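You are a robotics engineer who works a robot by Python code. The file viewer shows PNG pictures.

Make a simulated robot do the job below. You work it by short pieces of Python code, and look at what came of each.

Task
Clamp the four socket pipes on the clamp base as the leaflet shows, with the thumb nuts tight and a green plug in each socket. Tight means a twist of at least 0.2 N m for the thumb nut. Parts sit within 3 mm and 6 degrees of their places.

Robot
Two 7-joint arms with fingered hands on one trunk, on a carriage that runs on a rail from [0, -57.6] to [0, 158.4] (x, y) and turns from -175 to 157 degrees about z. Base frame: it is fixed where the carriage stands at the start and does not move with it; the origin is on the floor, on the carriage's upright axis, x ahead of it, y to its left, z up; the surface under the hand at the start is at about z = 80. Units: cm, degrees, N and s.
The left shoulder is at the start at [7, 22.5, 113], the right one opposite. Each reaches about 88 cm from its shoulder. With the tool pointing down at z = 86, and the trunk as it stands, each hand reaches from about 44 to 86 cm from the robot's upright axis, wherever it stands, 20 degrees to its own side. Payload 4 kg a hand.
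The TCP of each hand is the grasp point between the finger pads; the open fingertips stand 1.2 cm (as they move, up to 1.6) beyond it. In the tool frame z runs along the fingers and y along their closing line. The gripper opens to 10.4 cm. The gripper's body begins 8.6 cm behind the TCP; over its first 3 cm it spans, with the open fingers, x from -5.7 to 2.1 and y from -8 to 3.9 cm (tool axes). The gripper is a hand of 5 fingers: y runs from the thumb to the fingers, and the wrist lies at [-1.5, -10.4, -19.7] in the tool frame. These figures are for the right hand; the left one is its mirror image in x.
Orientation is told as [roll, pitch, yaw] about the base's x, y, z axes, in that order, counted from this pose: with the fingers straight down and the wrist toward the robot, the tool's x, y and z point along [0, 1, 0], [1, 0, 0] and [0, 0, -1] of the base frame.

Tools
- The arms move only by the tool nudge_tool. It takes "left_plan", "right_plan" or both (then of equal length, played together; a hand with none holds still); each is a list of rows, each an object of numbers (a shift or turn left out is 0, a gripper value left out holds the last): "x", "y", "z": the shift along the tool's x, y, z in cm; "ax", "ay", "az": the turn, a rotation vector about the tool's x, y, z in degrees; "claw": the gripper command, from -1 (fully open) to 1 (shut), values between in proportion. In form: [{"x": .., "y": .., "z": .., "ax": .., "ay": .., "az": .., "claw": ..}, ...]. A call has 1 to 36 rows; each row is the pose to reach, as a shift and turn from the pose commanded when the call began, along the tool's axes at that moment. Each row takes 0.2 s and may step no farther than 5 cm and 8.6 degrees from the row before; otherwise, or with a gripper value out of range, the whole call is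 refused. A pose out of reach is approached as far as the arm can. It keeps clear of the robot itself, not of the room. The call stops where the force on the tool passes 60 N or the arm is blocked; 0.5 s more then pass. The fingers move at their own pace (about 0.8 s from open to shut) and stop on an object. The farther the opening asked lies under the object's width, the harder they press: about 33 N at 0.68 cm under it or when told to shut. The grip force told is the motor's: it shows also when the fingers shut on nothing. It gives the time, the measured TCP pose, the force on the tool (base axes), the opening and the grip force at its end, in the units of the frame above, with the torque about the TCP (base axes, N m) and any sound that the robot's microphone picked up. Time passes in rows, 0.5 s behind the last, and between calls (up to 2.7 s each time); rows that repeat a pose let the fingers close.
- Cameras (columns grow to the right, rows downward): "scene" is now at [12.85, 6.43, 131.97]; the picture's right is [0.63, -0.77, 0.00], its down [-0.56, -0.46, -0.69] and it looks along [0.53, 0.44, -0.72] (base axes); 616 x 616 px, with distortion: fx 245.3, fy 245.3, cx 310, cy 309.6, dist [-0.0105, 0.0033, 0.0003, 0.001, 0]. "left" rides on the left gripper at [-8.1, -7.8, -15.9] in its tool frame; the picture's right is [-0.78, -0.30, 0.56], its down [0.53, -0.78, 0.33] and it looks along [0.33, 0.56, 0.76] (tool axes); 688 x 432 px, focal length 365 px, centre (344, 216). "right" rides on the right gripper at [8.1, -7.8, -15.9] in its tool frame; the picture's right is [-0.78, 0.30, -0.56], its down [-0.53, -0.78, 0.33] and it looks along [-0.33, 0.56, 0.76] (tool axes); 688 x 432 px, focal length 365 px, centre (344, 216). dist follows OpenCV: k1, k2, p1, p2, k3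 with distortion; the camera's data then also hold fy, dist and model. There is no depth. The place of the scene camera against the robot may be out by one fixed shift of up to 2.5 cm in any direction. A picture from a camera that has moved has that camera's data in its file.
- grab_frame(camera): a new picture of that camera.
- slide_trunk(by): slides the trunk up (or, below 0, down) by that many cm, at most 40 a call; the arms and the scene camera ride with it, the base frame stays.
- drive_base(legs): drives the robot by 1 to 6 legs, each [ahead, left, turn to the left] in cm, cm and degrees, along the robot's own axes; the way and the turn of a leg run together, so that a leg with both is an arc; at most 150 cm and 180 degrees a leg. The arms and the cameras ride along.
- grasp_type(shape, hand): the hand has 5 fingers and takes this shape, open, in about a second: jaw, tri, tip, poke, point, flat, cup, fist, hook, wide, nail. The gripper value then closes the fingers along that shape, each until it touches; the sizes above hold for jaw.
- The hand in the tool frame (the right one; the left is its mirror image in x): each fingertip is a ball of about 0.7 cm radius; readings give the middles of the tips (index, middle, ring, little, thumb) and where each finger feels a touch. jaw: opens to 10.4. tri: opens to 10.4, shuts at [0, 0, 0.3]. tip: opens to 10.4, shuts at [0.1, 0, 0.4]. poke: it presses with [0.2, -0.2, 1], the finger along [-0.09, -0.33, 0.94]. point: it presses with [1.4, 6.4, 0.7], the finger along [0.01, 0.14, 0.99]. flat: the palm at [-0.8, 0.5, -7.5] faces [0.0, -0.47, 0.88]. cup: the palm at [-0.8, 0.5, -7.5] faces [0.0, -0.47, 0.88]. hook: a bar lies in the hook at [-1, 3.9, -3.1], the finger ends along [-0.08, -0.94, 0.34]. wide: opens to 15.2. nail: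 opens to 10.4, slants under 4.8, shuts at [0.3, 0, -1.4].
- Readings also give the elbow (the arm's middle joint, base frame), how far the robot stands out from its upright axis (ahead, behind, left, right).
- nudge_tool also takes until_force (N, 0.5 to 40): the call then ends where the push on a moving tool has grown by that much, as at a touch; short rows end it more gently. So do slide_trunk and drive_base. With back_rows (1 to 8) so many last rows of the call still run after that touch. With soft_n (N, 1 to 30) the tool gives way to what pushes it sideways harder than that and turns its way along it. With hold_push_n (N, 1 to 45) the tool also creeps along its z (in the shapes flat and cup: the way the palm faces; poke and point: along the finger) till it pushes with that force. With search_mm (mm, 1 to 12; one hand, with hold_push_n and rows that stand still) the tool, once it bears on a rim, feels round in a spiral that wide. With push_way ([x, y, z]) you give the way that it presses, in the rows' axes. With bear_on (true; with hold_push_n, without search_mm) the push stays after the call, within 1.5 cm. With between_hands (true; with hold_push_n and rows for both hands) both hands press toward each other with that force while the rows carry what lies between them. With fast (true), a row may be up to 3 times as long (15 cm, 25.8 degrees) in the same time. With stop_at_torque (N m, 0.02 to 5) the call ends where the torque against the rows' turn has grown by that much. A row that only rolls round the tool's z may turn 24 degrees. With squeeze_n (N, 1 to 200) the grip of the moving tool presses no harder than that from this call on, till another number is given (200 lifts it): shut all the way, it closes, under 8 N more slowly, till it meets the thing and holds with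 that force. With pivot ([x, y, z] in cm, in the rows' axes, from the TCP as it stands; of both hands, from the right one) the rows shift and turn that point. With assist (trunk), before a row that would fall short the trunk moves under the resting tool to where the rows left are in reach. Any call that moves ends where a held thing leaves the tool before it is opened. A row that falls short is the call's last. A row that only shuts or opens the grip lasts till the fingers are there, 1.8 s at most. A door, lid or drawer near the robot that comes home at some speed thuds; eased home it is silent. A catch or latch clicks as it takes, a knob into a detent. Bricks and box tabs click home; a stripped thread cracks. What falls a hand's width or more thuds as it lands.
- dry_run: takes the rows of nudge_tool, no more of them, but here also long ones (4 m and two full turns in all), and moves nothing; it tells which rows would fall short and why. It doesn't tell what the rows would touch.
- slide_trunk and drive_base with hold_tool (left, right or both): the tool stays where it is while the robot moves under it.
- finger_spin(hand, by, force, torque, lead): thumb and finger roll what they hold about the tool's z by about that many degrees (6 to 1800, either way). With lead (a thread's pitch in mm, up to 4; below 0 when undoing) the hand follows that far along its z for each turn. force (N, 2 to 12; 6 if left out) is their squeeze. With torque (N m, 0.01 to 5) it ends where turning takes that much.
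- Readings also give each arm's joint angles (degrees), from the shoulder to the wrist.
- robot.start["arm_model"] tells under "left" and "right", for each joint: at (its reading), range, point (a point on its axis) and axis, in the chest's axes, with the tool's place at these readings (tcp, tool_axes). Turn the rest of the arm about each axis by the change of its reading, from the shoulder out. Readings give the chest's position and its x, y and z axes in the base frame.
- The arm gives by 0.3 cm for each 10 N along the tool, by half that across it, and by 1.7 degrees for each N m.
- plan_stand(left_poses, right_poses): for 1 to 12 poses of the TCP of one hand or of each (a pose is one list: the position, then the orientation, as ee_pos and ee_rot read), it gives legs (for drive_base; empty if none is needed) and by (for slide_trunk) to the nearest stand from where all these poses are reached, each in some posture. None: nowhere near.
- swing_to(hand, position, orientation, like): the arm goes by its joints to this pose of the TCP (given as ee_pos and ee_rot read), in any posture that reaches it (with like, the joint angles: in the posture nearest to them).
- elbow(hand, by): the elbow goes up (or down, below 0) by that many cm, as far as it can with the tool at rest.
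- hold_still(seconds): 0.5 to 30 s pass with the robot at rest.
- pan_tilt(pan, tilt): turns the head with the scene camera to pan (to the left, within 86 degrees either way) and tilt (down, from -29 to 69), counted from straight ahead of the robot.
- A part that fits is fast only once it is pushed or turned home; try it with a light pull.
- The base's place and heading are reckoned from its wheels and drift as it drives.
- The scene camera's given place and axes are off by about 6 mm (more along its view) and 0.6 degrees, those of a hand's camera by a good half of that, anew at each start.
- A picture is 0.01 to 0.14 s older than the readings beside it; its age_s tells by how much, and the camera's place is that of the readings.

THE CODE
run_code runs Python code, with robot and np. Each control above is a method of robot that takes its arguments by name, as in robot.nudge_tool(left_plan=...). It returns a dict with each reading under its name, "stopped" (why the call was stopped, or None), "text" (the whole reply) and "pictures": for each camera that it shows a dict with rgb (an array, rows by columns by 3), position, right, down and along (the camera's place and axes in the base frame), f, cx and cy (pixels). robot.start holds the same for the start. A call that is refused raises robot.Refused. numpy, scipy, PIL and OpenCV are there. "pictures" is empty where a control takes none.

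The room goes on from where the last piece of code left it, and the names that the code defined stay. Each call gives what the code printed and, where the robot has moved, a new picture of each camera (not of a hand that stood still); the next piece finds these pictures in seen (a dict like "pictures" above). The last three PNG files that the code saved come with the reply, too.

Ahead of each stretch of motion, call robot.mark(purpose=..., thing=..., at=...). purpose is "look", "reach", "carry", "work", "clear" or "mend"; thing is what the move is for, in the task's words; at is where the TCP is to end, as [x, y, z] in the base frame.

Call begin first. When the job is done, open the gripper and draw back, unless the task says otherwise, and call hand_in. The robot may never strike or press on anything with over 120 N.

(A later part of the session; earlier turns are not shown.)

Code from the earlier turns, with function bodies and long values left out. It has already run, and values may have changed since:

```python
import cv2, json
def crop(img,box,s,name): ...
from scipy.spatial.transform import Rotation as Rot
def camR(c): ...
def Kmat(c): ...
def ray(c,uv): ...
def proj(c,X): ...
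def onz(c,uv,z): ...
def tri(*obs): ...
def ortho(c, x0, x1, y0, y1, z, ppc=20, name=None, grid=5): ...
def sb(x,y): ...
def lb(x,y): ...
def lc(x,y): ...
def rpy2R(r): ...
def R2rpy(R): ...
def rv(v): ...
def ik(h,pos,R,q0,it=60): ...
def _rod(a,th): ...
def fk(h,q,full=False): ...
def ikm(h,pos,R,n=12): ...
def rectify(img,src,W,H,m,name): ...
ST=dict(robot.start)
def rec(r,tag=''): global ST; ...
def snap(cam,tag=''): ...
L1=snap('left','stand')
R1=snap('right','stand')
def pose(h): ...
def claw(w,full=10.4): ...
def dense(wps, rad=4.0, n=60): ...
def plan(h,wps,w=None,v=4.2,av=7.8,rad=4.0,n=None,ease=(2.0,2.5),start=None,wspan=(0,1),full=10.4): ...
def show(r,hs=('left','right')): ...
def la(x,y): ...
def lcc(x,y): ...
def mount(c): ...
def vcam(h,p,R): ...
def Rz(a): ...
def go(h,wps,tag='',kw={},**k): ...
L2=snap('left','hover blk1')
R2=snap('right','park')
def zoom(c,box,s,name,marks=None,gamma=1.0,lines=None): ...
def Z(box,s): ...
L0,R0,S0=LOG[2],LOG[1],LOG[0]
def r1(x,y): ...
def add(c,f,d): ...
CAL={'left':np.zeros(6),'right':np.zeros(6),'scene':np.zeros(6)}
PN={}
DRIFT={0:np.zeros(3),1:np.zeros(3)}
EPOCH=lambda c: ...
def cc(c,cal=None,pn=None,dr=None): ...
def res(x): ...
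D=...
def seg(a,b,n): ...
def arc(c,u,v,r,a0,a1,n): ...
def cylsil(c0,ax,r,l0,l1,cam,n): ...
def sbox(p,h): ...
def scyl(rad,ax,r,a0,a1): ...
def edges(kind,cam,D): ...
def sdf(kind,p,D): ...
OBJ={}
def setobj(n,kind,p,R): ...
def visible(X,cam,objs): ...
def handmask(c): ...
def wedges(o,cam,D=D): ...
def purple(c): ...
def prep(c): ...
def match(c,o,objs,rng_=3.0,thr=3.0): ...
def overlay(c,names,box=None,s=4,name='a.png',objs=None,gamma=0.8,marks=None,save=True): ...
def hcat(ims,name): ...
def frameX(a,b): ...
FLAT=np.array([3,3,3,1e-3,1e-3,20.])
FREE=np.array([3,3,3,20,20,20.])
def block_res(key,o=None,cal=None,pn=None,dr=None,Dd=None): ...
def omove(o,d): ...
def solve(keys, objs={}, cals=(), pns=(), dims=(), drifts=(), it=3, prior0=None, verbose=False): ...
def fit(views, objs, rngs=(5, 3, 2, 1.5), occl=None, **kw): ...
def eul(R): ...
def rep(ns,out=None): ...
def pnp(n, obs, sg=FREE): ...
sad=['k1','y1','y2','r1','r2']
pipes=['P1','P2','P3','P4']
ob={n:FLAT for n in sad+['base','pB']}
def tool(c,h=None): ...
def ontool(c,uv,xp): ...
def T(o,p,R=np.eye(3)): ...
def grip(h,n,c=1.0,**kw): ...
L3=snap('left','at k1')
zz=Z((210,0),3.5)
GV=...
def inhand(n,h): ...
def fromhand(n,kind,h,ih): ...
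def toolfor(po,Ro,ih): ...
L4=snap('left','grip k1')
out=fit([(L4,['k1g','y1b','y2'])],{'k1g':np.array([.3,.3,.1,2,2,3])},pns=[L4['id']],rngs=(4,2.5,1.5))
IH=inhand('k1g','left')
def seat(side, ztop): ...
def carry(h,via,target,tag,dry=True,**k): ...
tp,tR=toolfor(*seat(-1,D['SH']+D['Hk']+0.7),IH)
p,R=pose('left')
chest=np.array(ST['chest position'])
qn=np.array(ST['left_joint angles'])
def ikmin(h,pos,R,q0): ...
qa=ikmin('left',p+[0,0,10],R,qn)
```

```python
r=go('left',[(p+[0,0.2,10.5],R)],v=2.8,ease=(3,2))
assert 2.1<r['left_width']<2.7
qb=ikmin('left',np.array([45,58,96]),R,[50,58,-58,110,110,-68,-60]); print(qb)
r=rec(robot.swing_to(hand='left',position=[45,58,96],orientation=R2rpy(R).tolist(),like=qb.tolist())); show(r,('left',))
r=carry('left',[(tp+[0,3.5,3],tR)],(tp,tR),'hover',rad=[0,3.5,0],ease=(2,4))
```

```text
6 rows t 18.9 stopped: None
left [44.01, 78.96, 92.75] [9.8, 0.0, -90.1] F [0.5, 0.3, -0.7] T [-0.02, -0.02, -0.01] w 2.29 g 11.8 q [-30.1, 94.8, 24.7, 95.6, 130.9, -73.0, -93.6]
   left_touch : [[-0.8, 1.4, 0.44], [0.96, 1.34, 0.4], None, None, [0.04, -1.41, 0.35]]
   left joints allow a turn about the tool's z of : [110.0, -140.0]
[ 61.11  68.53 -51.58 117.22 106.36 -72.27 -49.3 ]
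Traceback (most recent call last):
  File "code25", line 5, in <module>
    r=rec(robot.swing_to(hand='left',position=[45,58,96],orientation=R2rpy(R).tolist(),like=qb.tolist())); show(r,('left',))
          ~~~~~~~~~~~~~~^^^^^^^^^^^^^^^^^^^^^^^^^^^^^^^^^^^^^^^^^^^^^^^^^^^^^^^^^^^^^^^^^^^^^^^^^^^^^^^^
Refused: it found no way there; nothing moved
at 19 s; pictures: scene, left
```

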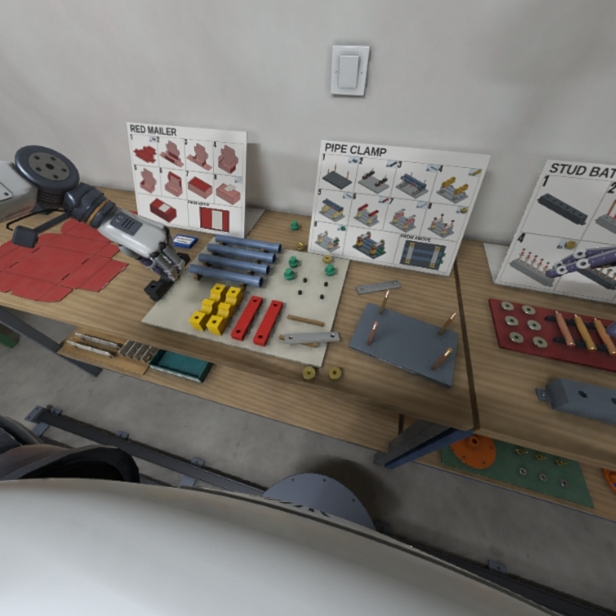

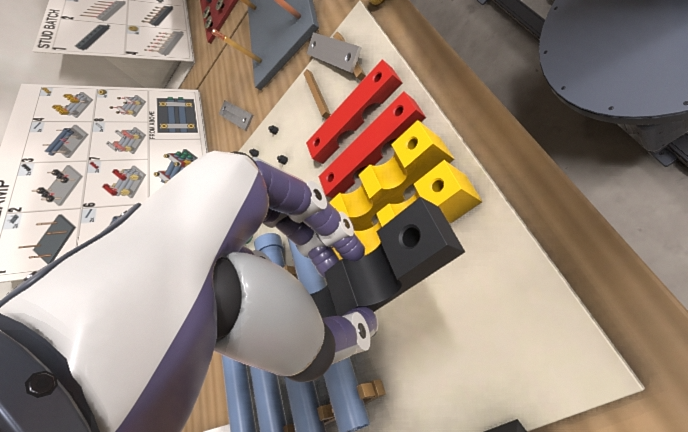

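```python
p,R=pose('left'); seatp=toolfor(*seat(-1,D['Hk']),IH)[0]
for via in [[([45.5,55,95],R)],[([42,66,92],R),([45,45,94],R)],[([40,68,90],R),([45,45,94],R)],[([44,62,89],R),([45,45,94],R)],[([38,70,93],R),([45,45,94],R)],[([44,62,100],R),([45,45,98],R)],[([50,62,94],R),([47,45,94],R)],[([44,64,93],Rz(20)@R),([45,45,94],R)],[([44,64,93],Rz(-15)@R),([45,45,94],tR)]]:
    rows=plan('left',via+[(tp+[0,3,3],tR),(tp,tR),(seatp,tR)],rad=5)
    print([v[0] for v in via],robot.dry_run(left_plan=rows)['text'].split('\n')[0][:200])
```

```text
[[45.5, 55, 95]] left hand would fall short: row 12, 13, 14, 15, 16, 17, 18, 19 (row 12: joint 1, 2 at its end (1 is at the shoulder); short by 3.2 cm and 1.0 degrees; another posture of the arm reaches the last pose;
[[42, 66, 92], [45, 45, 94]] left hand would fall short: row 12, 13, 14, 15, 16, 17, 18, 19 (row 12: joint 1, 2 at its end (1 is at the shoulder); short by 3.0 cm and 2.0 degrees; another posture of the arm reaches the last pose;
[[40, 68, 90], [45, 45, 94]] left hand would fall short: row 12, 13, 14, 15, 16, 17, 18, 19 (row 12: joint 1, 2 at its end (1 is at the shoulder); short by 2.6 cm and 1.0 degrees; another posture of the arm reaches the last pose;
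[[44, 62, 89], [45, 45, 94]] left hand would fall short: row 12, 13, 14, 15, 16, 17, 18, 19 (row 12: joint 1, 2 at its end (1 is at the shoulder); short by 2.8 cm and 1.0 degrees; another posture of the arm reaches the last pose;
[[38, 70, 93], [45, 45, 94]] every row is in reach
[[44, 62, 100], [45, 45, 98]] left hand would fall short: row 13, 14, 15, 16, 17, 18, 19, 20 (row 13: joint 1, 2 at its end (1 is at the shoulder); short by 3.5 cm and 2.0 degrees; another posture of the arm reaches the last pose;
[[50, 62, 94], [47, 45, 94]] left hand would fall short: row 12, 13, 14, 15, 16, 17, 18, 19 (row 12: joint 1, 2 at its end (1 is at the shoulder); short by 3.2 cm and 2.0 degrees; another posture of the arm reaches the last pose;
[[44, 64, 93], [45, 45, 94]] left hand would fall short: row 12, 13, 14, 15, 16, 17, 18, 19 (row 12: joint 1, 2 at its end (1 is at the shoulder); short by 3.1 cm and 2.0 degrees; another posture of the arm reaches the last pose;
[[44, 64, 93], [45, 45, 94]] left hand would fall short: row 12, 13, 14, 15, 16, 17, 18, 19 (row 12: joint 1, 2 at its end (1 is at the shoulder); short by 3.6 cm and 0.0 degrees; another posture of the arm reaches the last pose;
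at 19 s; pictures: scene
```

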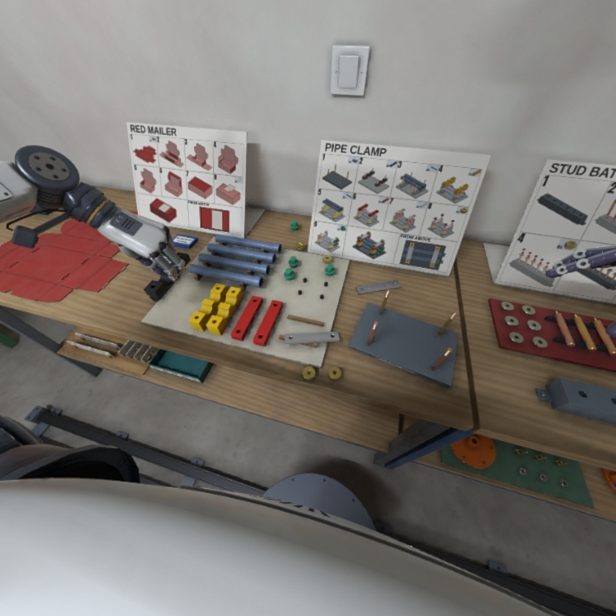

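```python
for v1 in [[38,70,93],[37,70,93],[36,69,93],[39,72,93],[37,73,93],[35,72,93]]:
    rows=plan('left',[(v1,R),([45,45,94],R),(tp+[0,3,3],tR),(tp,tR),(seatp,tR),(seatp+[0,-5,5],tR)],rad=5)
    print(v1,robot.dry_run(left_plan=rows)['text'].split('\n')[0][:150])
```

```text
[38, 70, 93] left hand would fall short: row 12, 13, 14, 15, 16, 17, 18, 19, 20 (row 12: joint 1, 2 at its end (1 is at the shoulder); short by 1.9 cm and 1.0 degr
[37, 70, 93] left hand would fall short: row 13, 14, 15, 16, 17, 18, 19, 20, 21 (row 13: joint 1, 2 at its end (1 is at the shoulder); short by 3.2 cm and 2.0 degr
[36, 69, 93] left hand would fall short: row 13, 14, 15, 16, 17, 18, 19, 20, 21 (row 13: joint 1, 2 at its end (1 is at the shoulder); short by 3.0 cm and 1.0 degr
[39, 72, 93] left hand would fall short: row 12, 13, 14, 15, 16, 17, 18, 19, 20 (row 12: joint 1, 2 at its end (1 is at the shoulder); short by 2.1 cm and 1.0 degr
[37, 73, 93] left hand would fall short: row 13, 14, 15, 16, 17, 18, 19, 20, 21 (row 13: joint 1, 2 at its end (1 is at the shoulder); short by 3.1 cm and 2.0 degr
[35, 72, 93] left hand would fall short: row 13, 14, 15, 16, 17, 18, 19, 20, 21 (row 13: joint 1, 2 at its end (1 is at the shoulder); short by 2.5 cm and 1.0 degr
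at 19 s; pictures: scene
```

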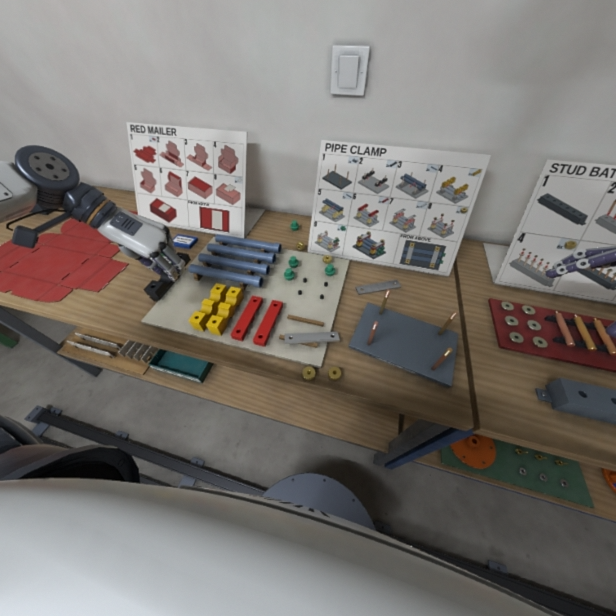

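```python
qa=np.array(ST['left_joint angles']); done=False
for tgt,qi in [([45,58,99],[20,60,-10,115,115,-75,-60]),([45,52,100],[35,50,-30,115,105,-75,-50]),([45,66,98],[30,70,-30,110,115,-72,-70]),([45,66,98],[65,75,-65,110,115,-72,-70]),([45,58,102],[70,60,-70,115,105,-70,-50])]:
    qb=ikmin('left',np.array(tgt,float),R,qi)
    pth=np.array([fk('left',qa+s*(qb-qa))[0]+chest for s in np.linspace(0,1,15)])
    print(tgt,np.round(qb),'min z',pth[:,2].min().round(1),'x',pth[:,0].min().round(1),pth[:,0].max().round(1))
    if pth[:,2].min()<89.5: continue
    try:
        r=rec(robot.swing_to(hand='left',position=[float(a) for a in tgt],orientation=R2rpy(R).tolist(),like=qb.tolist())); show(r,('left',)); done=True; break
    except robot.Refused as e: print('refused',e)
```

```text
[45, 58, 99] [ 47.  57. -25. 117. 100. -90. -44.] min z 92.5 x 41.9 45.0
t 22.1 stopped: None
left [44.9, 58.0, 98.99] [9.9, 0.0, -90.2] F [0.0, 0.1, -0.5] T [0.01, 0.02, -0.01] w 2.29 g 11.8 q [48.3, 57.2, -26.0, 116.6, 100.6, -89.6, -43.5]
   left_touch : [[-0.77, 1.43, 0.42], [0.86, 1.39, 0.36], None, None, [0.01, -1.4, 0.27]]
at 22 s; pictures: scene, left
```

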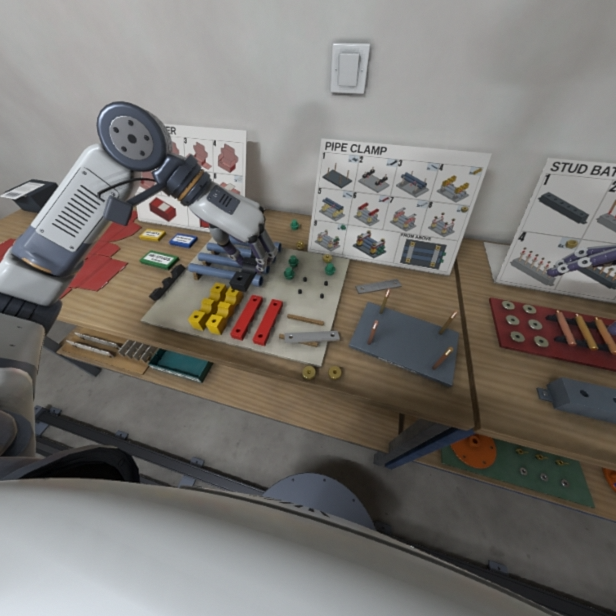

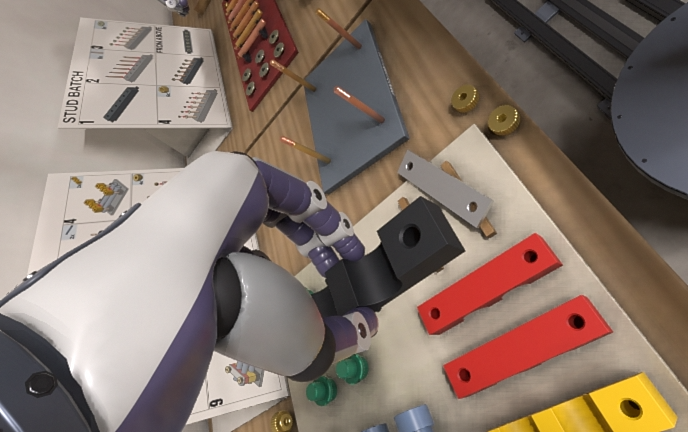

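```python
L5=snap('left','mid carry k1')
r=carry('left',[(tp+[0,3.5,3],tR)],(tp,tR),'hover',rad=[0,3.5,0],ease=(2,4))
L6=snap('left','hover k1'); R6=snap('right','hover k1')
fromhand('k1h','k','left',IH); rep(['k1h'])
hcat([overlay(L6,['k1h','base'],(250,120,560,432),2.6,save=False),overlay(R6,['k1h','base'],(20,60,300,340),3,save=False)],'a.png')
```

```text
13 rows t 25.1 stopped: None
left [46.83, 18.05, 91.7] [9.7, -0.3, -101.9] F [0.0, 0.0, -0.4] T [0.0, 0.03, -0.03] w 2.27 g 12.6 q [62.8, 0.7, -60.2, 89.8, 68.7, -78.5, -29.6]
   left_touch : [[-0.9, 1.3, 0.44], [0.96, 1.38, 0.39], None, None, [-0.05, -1.35, 0.29]]
   left joints allow a turn about the tool's z of : [80.0, -100.0]
k1h [47.01 17.95 92.05] [-0.03  0.04 -9.94]
at 25 s; pictures: scene, left, a.png
```

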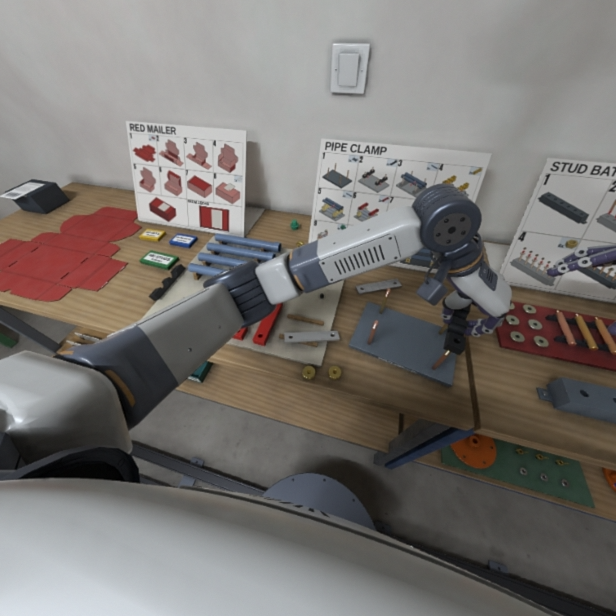

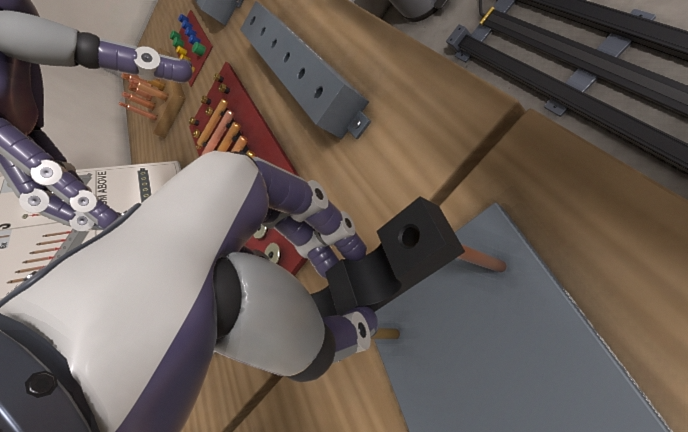

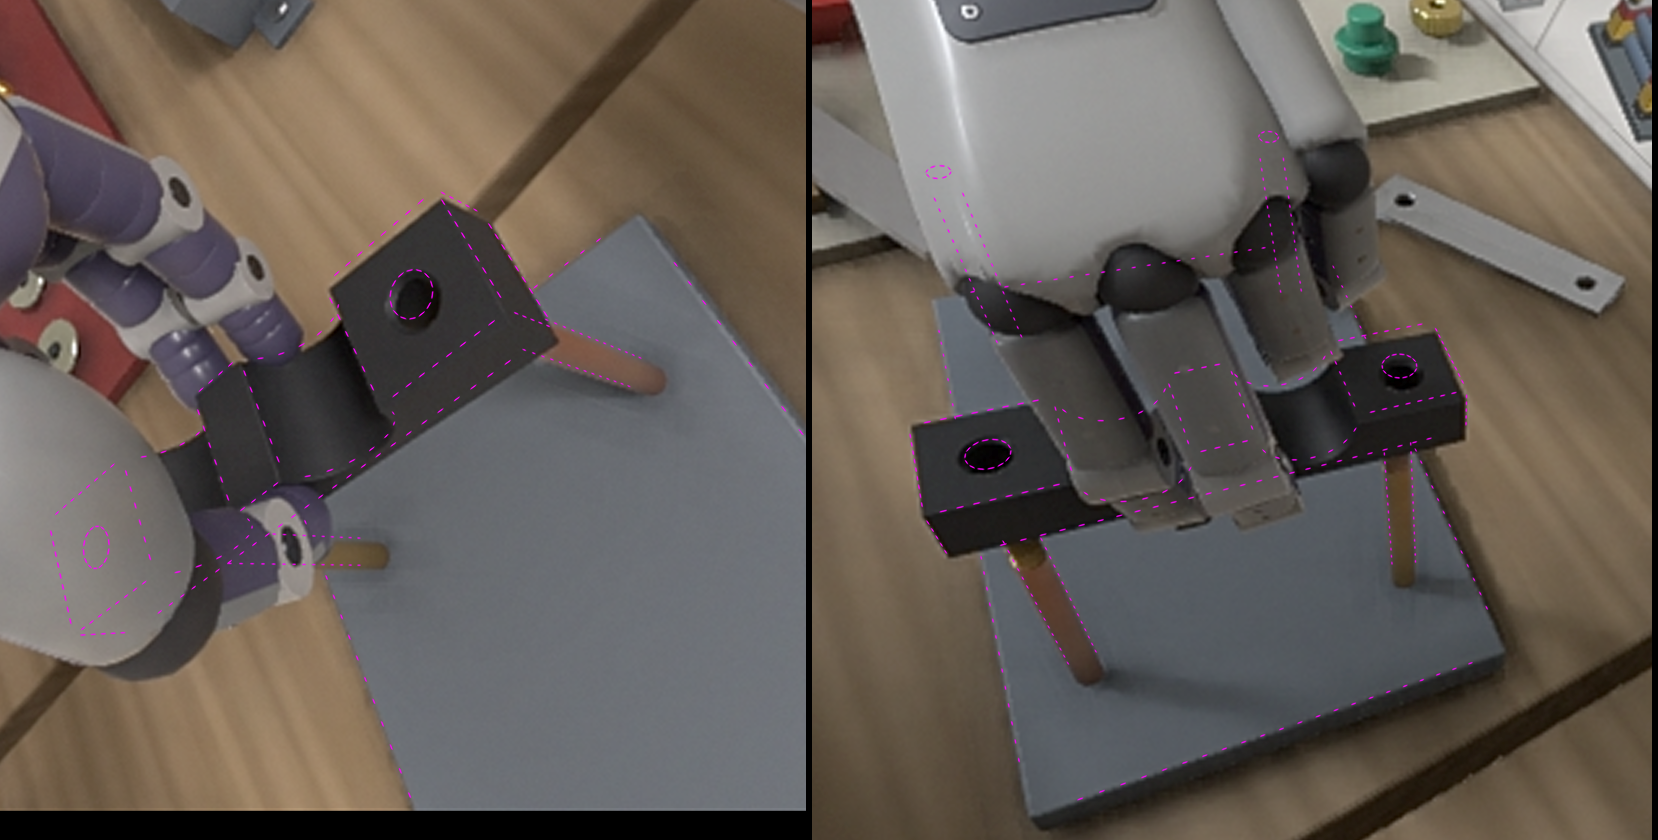

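```python
def spheres(st,h):
    sx=1 if h=='left' else -1; tips=np.array(st[h+'_fingertips'])*[sx,1,1]; S=[]
    kn=np.array([[-1.0,3.0,-7.3],[1.1,3.3,-7.4],[2.9,2.8,-7.8],[4.6,2.2,-8.3]])
    def chain(ps,rs):
        for a,b,r0,r1 in zip(ps[:-1],ps[1:],rs[:-1],rs[1:]):
            for s in np.linspace(0,1,5): S.append(np.r_[np.array(a)*(1-s)+np.array(b)*s,r0*(1-s)+r1*s])
    for i in range(4):
        t=tips[i]; k=kn[i]
        if t[2]<-3.5: chain([k,[t[0]+0.4,2.6,-3.9],[t[0]+0.3,0.3,-4.2],t],[1.2,1.0,0.9,0.8])
        else:
            b=np.clip(2.9-0.36*t[1],0.8,2.8); chain([k,[(t[0]+k[0])/2,t[1]+b,t[2]-3.0],[t[0],t[1]+0.55*b,t[2]-1.1],t],[1.25,1.05,0.95,0.8])
        chain([k-[0,0.8,0.8],[-0.3+1.2*i,-7,-16.5]],[1.6,2.6])
    t=tips[4]; chain([[-0.8,-5,-11],[-0.4,t[1]*0.5-2.8,-5.5],[0,t[1]-0.8,-2.0],t],[2.5,1.7,1.1,0.9])
    chain([[1.5,-7,-16.5],[1.5,-10.4,-19.7],[1.5,-14,-24]],[3,3.3,4.5]); S.append([-8.1,-7.8,-15.9,2.5])
    S=np.array(S); S[:,0]*=sx; return S
_hm0=handmask if '_hm0' not in globals() else _hm0
def handmask(c):
    m=_hm0(c); k=cc(c)
    for h in('left','right'):
        if h==c['cam']: continue
        S=spheres(c['st'],h); p,R=tool(c,h); X=S[:,:3]@R.T+p; z=(X-k['position'])@k['along']
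        for q,zz_,r_ in zip(X,z,S[:,3]):
            if zz_>4:
                uv=proj(k,q)
                if np.abs(uv).max()<2000: cv2.circle(m,tuple(np.round(uv).astype(int).tolist()),int(k['f']*r_*np.linalg.norm(q-k['position'])/zz_**2+2),1,-1)
    return m
for c in (L6,R6): c.pop('mask',None)
prep(R6); zoom(R6['rgb']//2+(R6['mask'][...,None]*np.array([100,0,0])).astype(np.uint8),(0,0,344,432),2,'c.png')
GV+=[(L5,['base','pA','r1','r2','y2']),(L6,['base','k1h']),(R6,['base','k1h'])]; ob['k1h']=np.array([.3,.3,.3,3,3,3])
OBJ['k1m']=None; p5,R5=tool(L5); setobj('k1m','k',p5+R5@IH[0],R5@IH[1]); GV[-3][1].append('k1m'); ob['k1m']=ob['k1h']
out=fit(GV,ob,rngs=(3,2,1.5),cals=('left','right'),pns=[c['id'] for c,_ in GV],drifts=(0,))
rep(['base','k1h','k2','y2'],out); print(CAL,out[0][('c','left')],{k:v for k,v in PN.items() if k>9})
def rel(n,ref='base'):
    b,o=OBJ[ref],OBJ[n]; return b['R'].T@(o['p']-b['p']),eul(b['R'].T@o['R'])
print(rel('k1h'))
hcat([overlay(L6,['k1h','base'],(300,170,520,360),3.6,save=False,gamma=0.6),overlay(R6,['k1h','base'],(40,150,260,340),3.6,save=False,gamma=0.6)],'a.png')
```

```text
base [48.11 24.98 81.34] [  0.     0.   -10.28] [0.05 0.05 0.09 0.   0.   0.06]
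k1h [47.03 17.95 92.01] [  0.92   0.05 -11.84] [0.06 0.05 0.09 0.59 0.27 0.18]
k2 [49.64 89.17 82.31] [-28.67   0.23   0.24] [0.13 0.12 0.28 0.94 0.89 0.43]
y2 [44.15 67.59 84.5 ] [-0.   -0.    0.06] [0.05 0.04 0.09 0.   0.   0.09]
n 5799 median 0.21
{'left': array([ 0.05, -0.15, -0.03, -0.07,  0.25,  0.2 ]), 'right': array([-0.11, -0.25,  0.06, -0.22,  0.02,  0.  ]), 'scene': array([0., 0., 0., 0., 0., 0.])} [0.07 0.05 0.07 0.06 0.06 0.06] {10: array([ 0.01,  0.03, -0.01,  0.03,  0.02,  0.03]), 11: array([ 0.  , -0.03,  0.04,  0.01,  0.01, -0.07]), 12: array([-0.01, -0.03, -0.03, -0.03, -0.04, -0.03]), 13: array([ 0.01, -0.01,  0.03,  0.03, -0.01, -0.04])}
(array([ 0.19, -7.11, 10.67]), array([ 0.92,  0.05, -1.56]))
at 25 s; pictures: c.png, a.png
```

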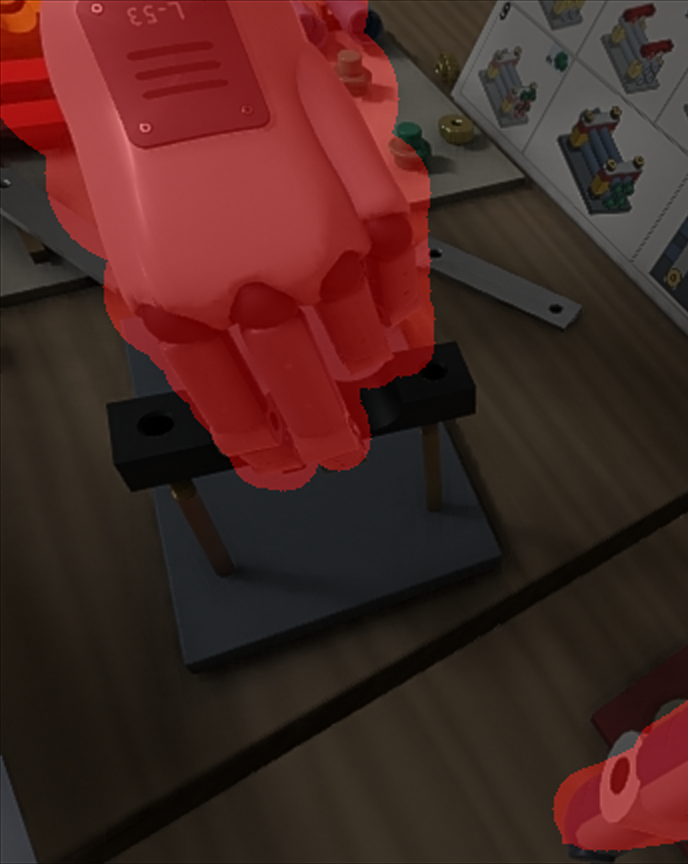

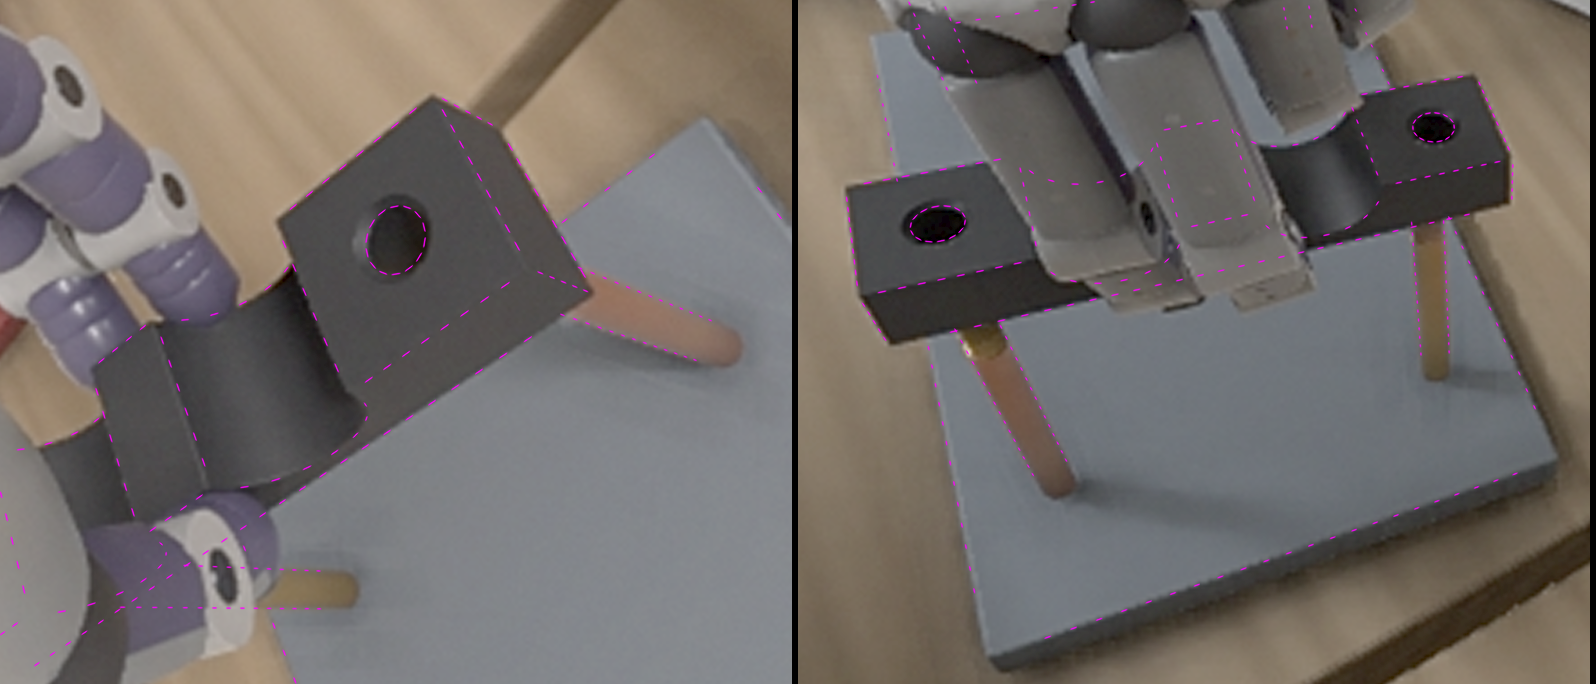

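```python
IH=inhand('k1h','left')
def down(h,side,H,zend,IH,f=6,gap=0.35,v=0.5,tag='down',**kw):
    a=toolfor(*seat(side,D['SH']+H+gap),IH); b=toolfor(*seat(side,zend),IH)
    p,R=pose(h)
    rows1=plan(h,[a],n=2)
    # second part, in the same tool frame
    d=np.linalg.norm(b[0]-a[0]); s=[0.25,0.5,0.8,1.15]; 
    while s[-1]<d: s.append(s[-1]+v)
    s=[x for x in s if x<d-0.1]+[d]
    rows=list(rows1)
    for x in s:
        q=a[0]+(b[0]-a[0])*x/d; dd=R.T@(q-p); rows.append({**rows1[-1],'x':float(dd[0]),'y':float(dd[1]),'z':float(dd[2])})
    r=rec(robot.nudge_tool(**{h+'_plan':rows},until_force=f,**kw),tag); print(len(rows),'rows; target',b[0],R2rpy(b[1])); show(r,(h,)); return r
r=down('left',-1,D['Hk'],D['Hk']-0.05,IH)
```

```text
21 rows; target [46.66 18.18 82.67] [   9.75   -1.22 -100.34]
t 29.6 stopped: None
left [46.6, 18.24, 82.83] [10.0, -1.5, -100.7] F [-0.2, 0.1, 1.8] T [0.0, 0.0, 0.04] w 2.29 g 12.2 q [54.0, 3.1, -64.4, 88.3, 63.3, -69.9, -33.7]
   left_touch : [[-0.83, 1.41, 0.33], [0.91, 1.38, 0.31], None, None, [0.02, -1.44, 0.29]]
   left joints allow a turn about the tool's z of : [80.0, -90.0]
at 30 s; pictures: scene, left
```

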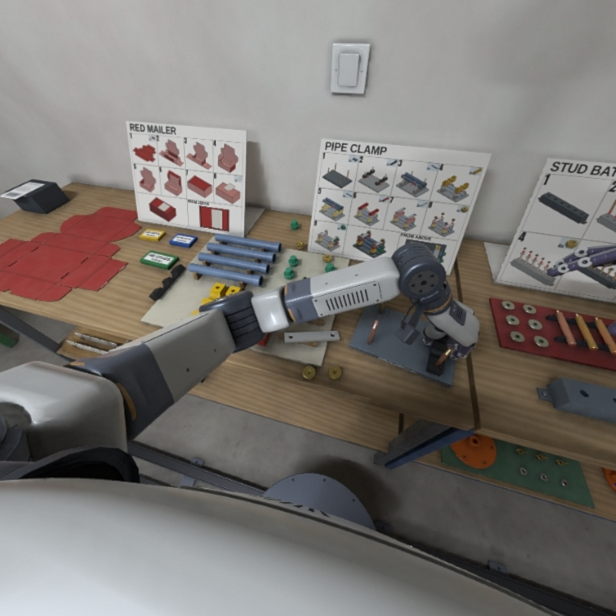

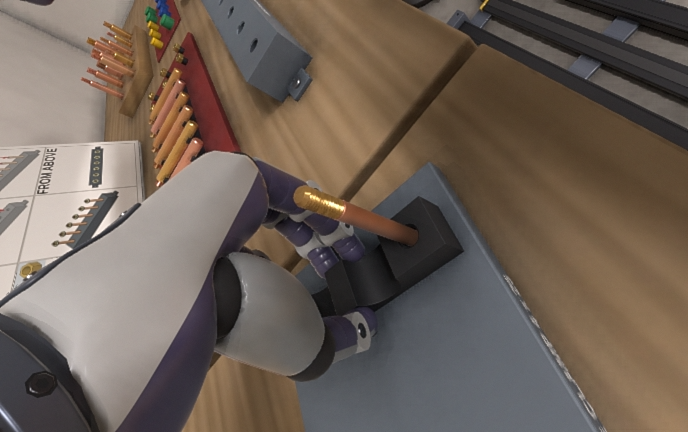

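```python
L7=snap('left','seat k1'); R7=snap('right','seat k1')
setobj('kR','k',*seat(-1,D['Hk']))
def tipsw(p,R,w,shape='tri'):
    t=np.array([[-0.88,w/2+0.62,0.37],[0.93,w/2+0.65,0.37],[0,-w/2-0.8,0.25]]); return t@R.T+p
def k2grasp():
    o=OBJ['k2']; gp,gR=T(o,[-0.2,0.0,-0.3],rv([10,0,0])@rv([0,-9,0])@rpy2R([0,0,-90]))
    th=tipsw(gp,gR,3.6)[2]; gp=gp+o['R'][:,2]*(80.93-th[2])/o['R'][2,2]
    return gp,gR
gp,gR=k2grasp(); print(gp,R2rpy(gR),tipsw(gp,gR,3.6),(tipsw(gp,gR,2.7)-OBJ['k2']['p'])@OBJ['k2']['R'])
def leave(h,wrel,via,target,tag,w=None,purpose=None,dry=True,**k):
    rows=plan(h,via+[target],**k)
    if w is not None:
        n=len(rows)
        for i,row in enumerate(rows):
            f=np.clip((i/n-0.35)/0.4,0,1); row['claw']=claw(wrel+(w-wrel)*f)
    if dry:
        t=robot.dry_run(**{h+'_plan':rows})['text']
        if not t.startswith('every row'): print(t); raise RuntimeError('reach')
    p,_=pose(h); thing=purpose[0]
    robot.mark(purpose='clear',thing=thing,at=[float(a) for a in via[0][0]])
    r=rec(robot.nudge_tool(**{h+'_plan':[{'claw':claw(wrel)}]+rows}),tag); print(len(rows),'rows',end=' '); show(r,(h,)); return r
def release(h,wrel,thing,up,**k):
    # let go and draw back in one call
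    robot.mark(purpose='clear',thing=thing,at=[float(a) for a in up[-1][0]])
    rows=plan(h,up,**k)
    r=rec(robot.nudge_tool(**{h+'_plan':[{'claw':claw(wrel)}]+rows})); print(len(rows),'rows',end=' '); show(r,(h,)); return r
p,R=pose('left')
pre=gp-gR[:,2]*5.5
rows=plan('left',[(p+[0,0.5,11.5],R),([47,60,95],rv([-5,0,0])@Rz(5)@R),(pre+[0,0,4],gR),(pre,gR)],rad=[0,4,10,4,0],ease=(3,4)); print(len(rows),robot.dry_run(left_plan=rows+plan('left',[(gp,gR)],n=1))['text'])
```

```text
[49.44 89.   82.  ] [  8.75 -18.67 -89.68] [[48.64 86.54 82.3 ]
 [50.43 86.61 82.57]
 [49.46 91.38 80.93]] [[-1.01 -1.85 -1.2 ]
 [ 0.78 -1.93 -0.92]
 [-0.16  2.16 -0.23]]
24 every row is in reach
left fingertips at the last pose, as now bent (base frame): [[48.6, 87.0, 82.4], [50.3, 87.1, 82.6], [50.8, 91.5, 88.6], [52.0, 92.0, 89.2], [49.4, 90.7, 81.4]]
at 30 s; pictures: scene
```

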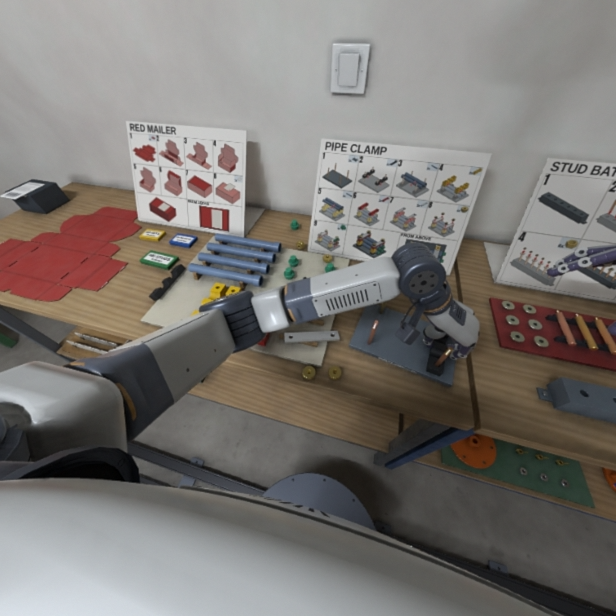

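```python
def letgo(h,w,thing,full=10.4):
    robot.mark(purpose='clear',thing=thing,at=[float(a) for a in pose(h)[0]])
    r=rec(robot.nudge_tool(**{h+'_plan':[{'claw':claw(w,full)}]})); show(r,(h,)); return r
def k2grasp():
    o=OBJ['k2']; gp,gR=T(o,[-0.2,0.0,-0.3],rv([6,0,0])@rv([0,-9,0])@rpy2R([0,0,-90]))
    th=tipsw(gp,gR,3.6)[2]; gp=gp+o['R'][:,2]*(80.8-th[2])/o['R'][2,2]
    return gp,gR
gp,gR=k2grasp(); pre=gp-gR[:,2]*5
letgo('left',3.8,'black saddle')
robot.mark(purpose='reach',thing='second black saddle',at=gp.tolist())
p,R=pose('left')
r=carry('left',[(p+[0,0.3,11.5],R),([47,60,95],rv([-5,0,0])@Rz(5)@R),(pre+[0,0,4],gR)],(pre,gR),'pre k2',rad=[0,3,10,4,0],ease=(4,4))
L8=snap('left','pre k2'); R8=snap('right','k1 placed')
GV+=[(L8,['k2','y1b','y2']),(R8,['base','kR'])]; ob['kR']=FLAT
out=fit(GV[-2:]+[GV[1]],{'k2':FREE,'kR':FLAT},rngs=(5,3,1.5),pns=[L8['id'],R8['id']]); rep(['k2','kR'],out); print(rel('kR'))
hcat([overlay(L8,['k2'],(300,150,560,400),3.2,save=False,gamma=0.6),overlay(R8,['kR','base'],(40,90,260,340),3.2,save=False,gamma=0.6)],'a.png')
```

```text
t 31.0 stopped: None
left [46.66, 18.19, 82.73] [9.9, -1.5, -100.7] F [0.0, -0.8, 1.0] T [0.02, -0.02, 0.01] w 4.02 g 0.0 q [54.0, 3.1, -64.5, 88.3, 63.3, -69.9, -33.8]
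   left_mean force : [0.02, -0.17, 1.4]
   left_touch : [None, None, None, None, [-0.41, -3.24, 1.13]]
   right_mean force : [-0.07, 0.19, -0.06]
   left joints allow a turn about the tool's z of : [80.0, -90.0]
25 rows t 36.8 stopped: None
left [48.64, 90.99, 86.99] [8.3, -22.3, -89.4] F [0.3, 0.0, 0.3] T [-0.03, 0.01, -0.01] w 3.83 g 0.0 q [58.5, 57.3, -31.6, 23.5, 109.3, -116.1, -120.2]
   left joints allow a turn about the tool's z of : [0.0, -160.0]
k2 [49.64 89.16 82.32] [-28.29   0.1    0.13] [0.02 0.01 0.02 0.61 0.19 0.16]
kR [46.86 18.15 83.09] [ 0.    0.   -9.99] [0.02 0.05 0.07 0.   0.   0.2 ]
n 2397 median 0.22
(array([-0.01, -6.94,  1.75]), array([-0.  , -0.  ,  0.29]))
at 37 s; pictures: scene, left, a.png
```

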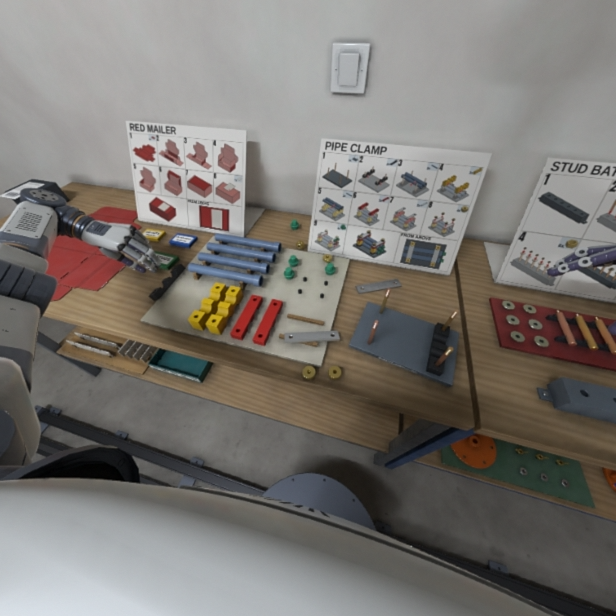

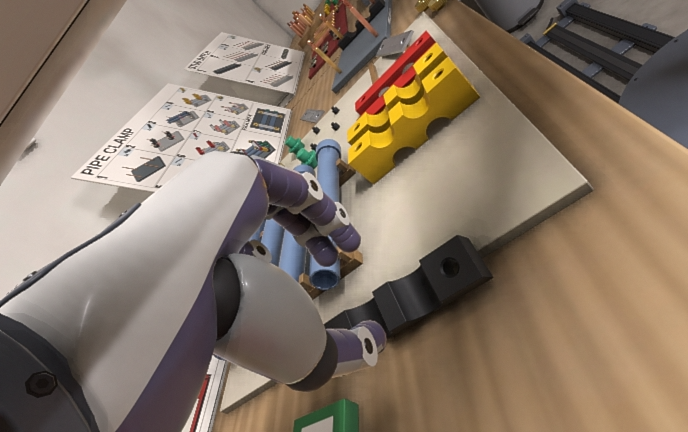

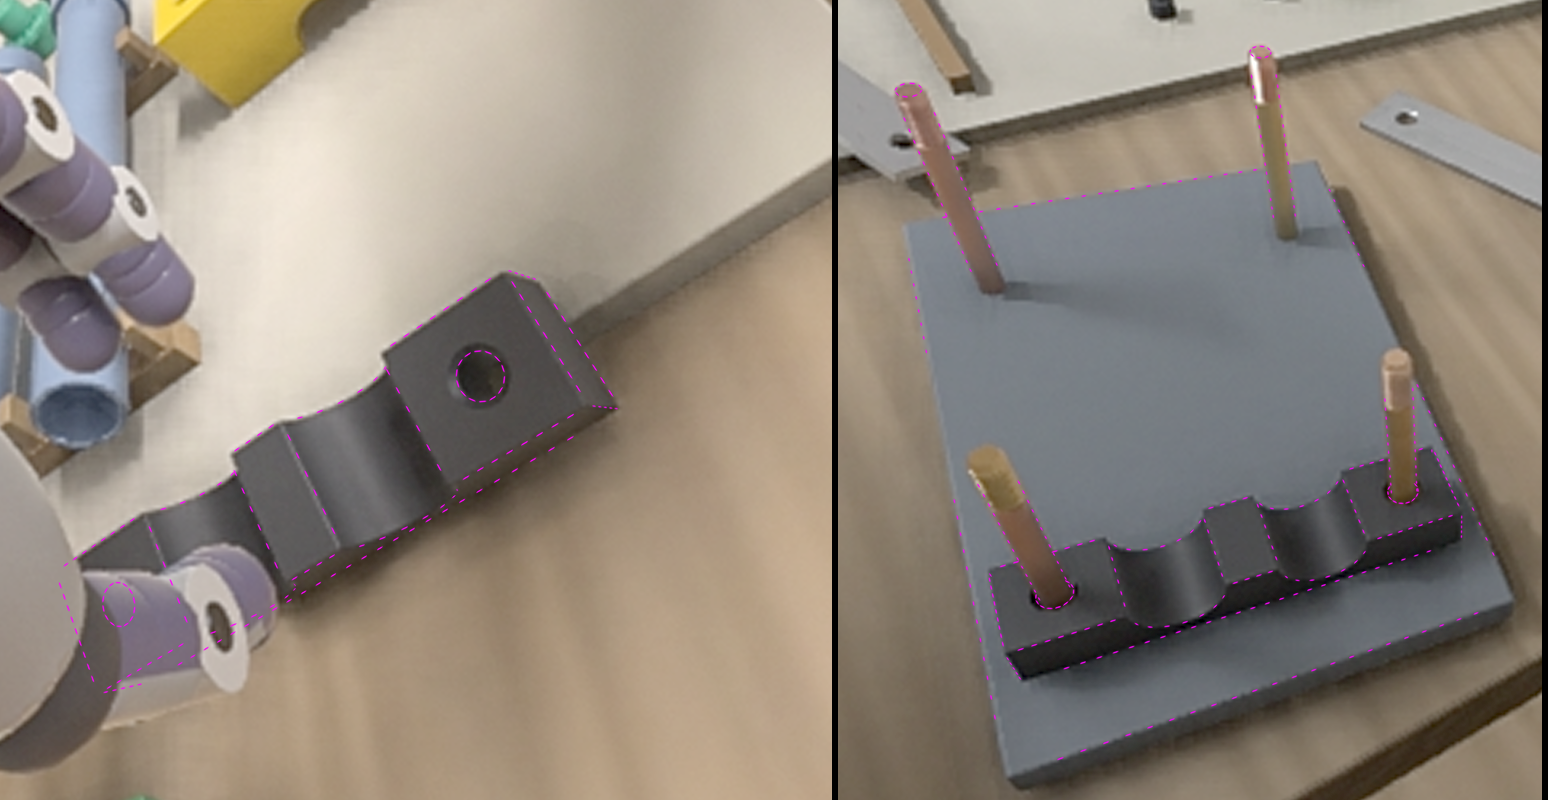

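```python
gp,gR=k2grasp(); print(gp,R2rpy(gR))
rows=plan('left',[(gp-gR[:,2]*2.5,gR),(gp,gR)],v=0.5,w=3.6,wspan=(0,0.1),ease=(1,2),rad=1)
for row in rows: row.pop('claw',None)
t=robot.dry_run(left_plan=rows)['text']; print(t)
if t.startswith('every'):
    r=rec(robot.nudge_tool(left_plan=rows,until_force=3)); show(r,('left',))
    L9=snap('left','at k2'); overlay(L9,['k2'],(280,160,520,380),4,gamma=0.6)
    p,R=pose('left'); print(((np.array(r['left_fingertips'])@R.T+p)-OBJ['k2']['p'])@OBJ['k2']['R'])
```

```text
[49.44 88.99 82.01] [  8.89 -22.29 -89.83]
every row is in reach
left fingertips at the last pose, as now bent (base frame): [[48.6, 86.4, 82.5], [50.2, 86.5, 82.7], [50.9, 91.8, 87.1], [52.0, 92.3, 87.9], [49.4, 91.3, 80.7]]
t 39.8 stopped: stopped in row 12 (left hand): the force on the tool changed by as much as was asked; the commanded pose now lies on the row's line, as far along as the tool got
left [49.16, 89.04, 82.26] [9.0, -22.2, -89.6] F [0.9, 0.9, 0.3] T [0.0, 0.01, 0.01] w 3.83 g 0.1 q [53.7, 55.0, -33.8, 23.5, 112.3, -111.1, -123.9]
   left_touch : [None, None, None, None, [-0.32, -2.95, 1.21]]
   left joints allow a turn about the tool's z of : [0.0, -160.0]
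   stopped in row 12 (left hand) : the force on the tool changed by as much as was asked; the commanded pose now lies on the row's line, as far along as the tool got
[[-1.18 -2.59 -1.  ]
 [ 0.4  -2.59 -0.64]
 [ 1.1   0.02  5.76]
 [ 2.16  0.02  6.66]
 [-0.45  2.64 -0.1 ]]
at 40 s; pictures: scene, left, a.png
```

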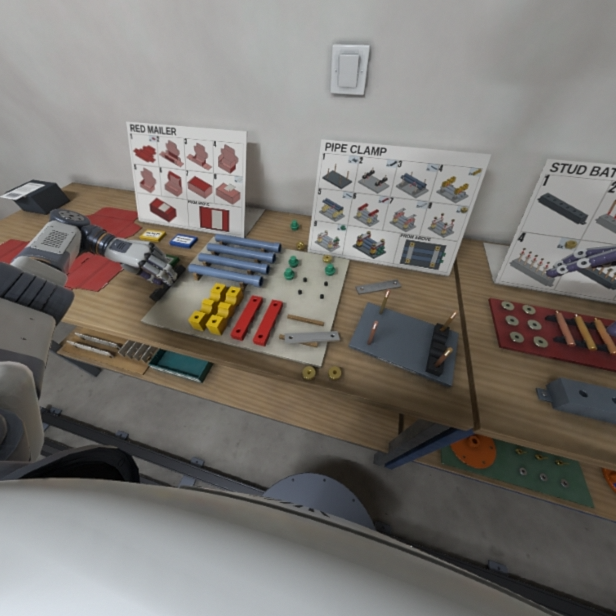

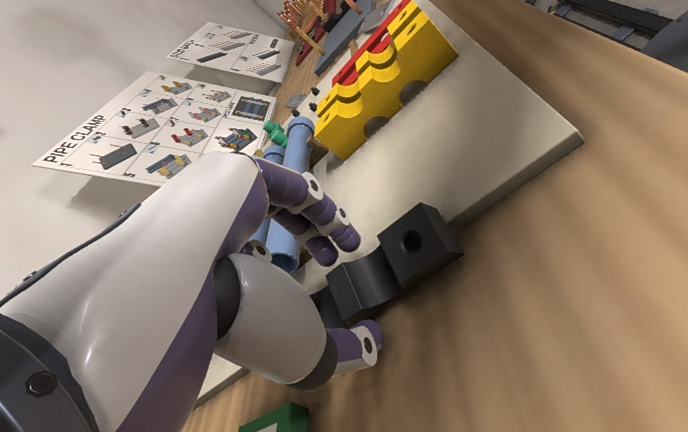

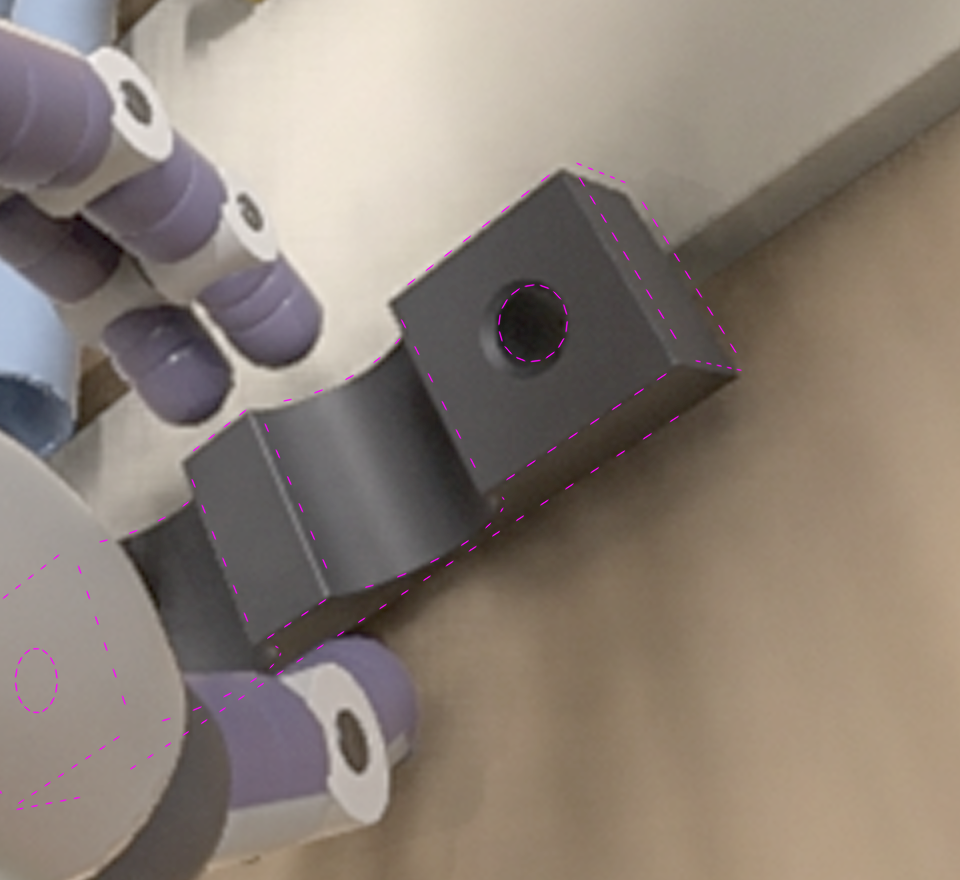

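```python
def rowto(h,p1,R1=None,**extra):
    p,R=pose(h); d=R.T@(np.array(p1)-p); a=np.zeros(3) if R1 is None else np.degrees(Rot.from_matrix(R.T@R1).as_rotvec())
    return {**dict(zip(['x','y','z','ax','ay','az'],[float(v) for v in np.r_[d,a]])),**extra}
p,R=pose('left'); nz=OBJ['k2']['R'][:,2]
rows=[rowto('left',p+[0.2,0,0]-0.05*nz,claw=claw(3.0)),rowto('left',p+[0.3,0,0]-0.25*nz),rowto('left',p+[0.3,0,0]-0.33*nz),rowto('left',p+[0.3,0,0]-0.33*nz,claw=1.0)]
r=rec(robot.nudge_tool(left_plan=rows,squeeze_n=12)); show(r,('left',))
L10=snap('left','grip k2'); OBJ['k2g']=dict(OBJ['k2'])
out=fit([(L10,['k2g','y1b'])],{'k2g':np.array([.3,.3,.3,5,3,3])},pns=[L10['id']],rngs=(5,3,1.5)); rep(['k2g'],out)
IH=inhand('k2g','left'); print(IH[0],eul(IH[1]))
p,R=pose('left'); print(((np.array(r['left_fingertips'])@R.T+p)-OBJ['k2g']['p'])@OBJ['k2g']['R'])
overlay(L10,['k2g'],(280,160,520,380),4,gamma=0.6)
```

```text
t 41.2 stopped: None
left [49.46, 89.06, 82.07] [9.0, -22.3, -89.6] F [-0.2, 0.3, 3.3] T [-0.01, -0.01, -0.04] w 2.7 g 12.0 q [55.0, 54.0, -34.3, 21.3, 111.4, -111.3, -125.0]
   left_touch : [[-0.78, 1.51, 0.38], [0.82, 1.53, 0.4], None, None, [-0.05, -1.29, 0.2]]
   left joints allow a turn about the tool's z of : [0.0, -160.0]
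k2g [49.66 89.03 82.28] [-25.89   0.7    0.57] [0.03 0.05 0.04 0.74 0.37 0.39]
n 296 median 0.3
[ 0.23  0.11 -0.15] [176.48  -9.58  -0.43]
[[-0.94 -1.87 -0.84]
 [ 0.63 -1.85 -0.41]
 [ 1.24  0.38  6.45]
 [ 2.25  0.34  7.2 ]
 [-0.13  1.93 -0.31]]
at 41 s; pictures: scene, left, a.png
```

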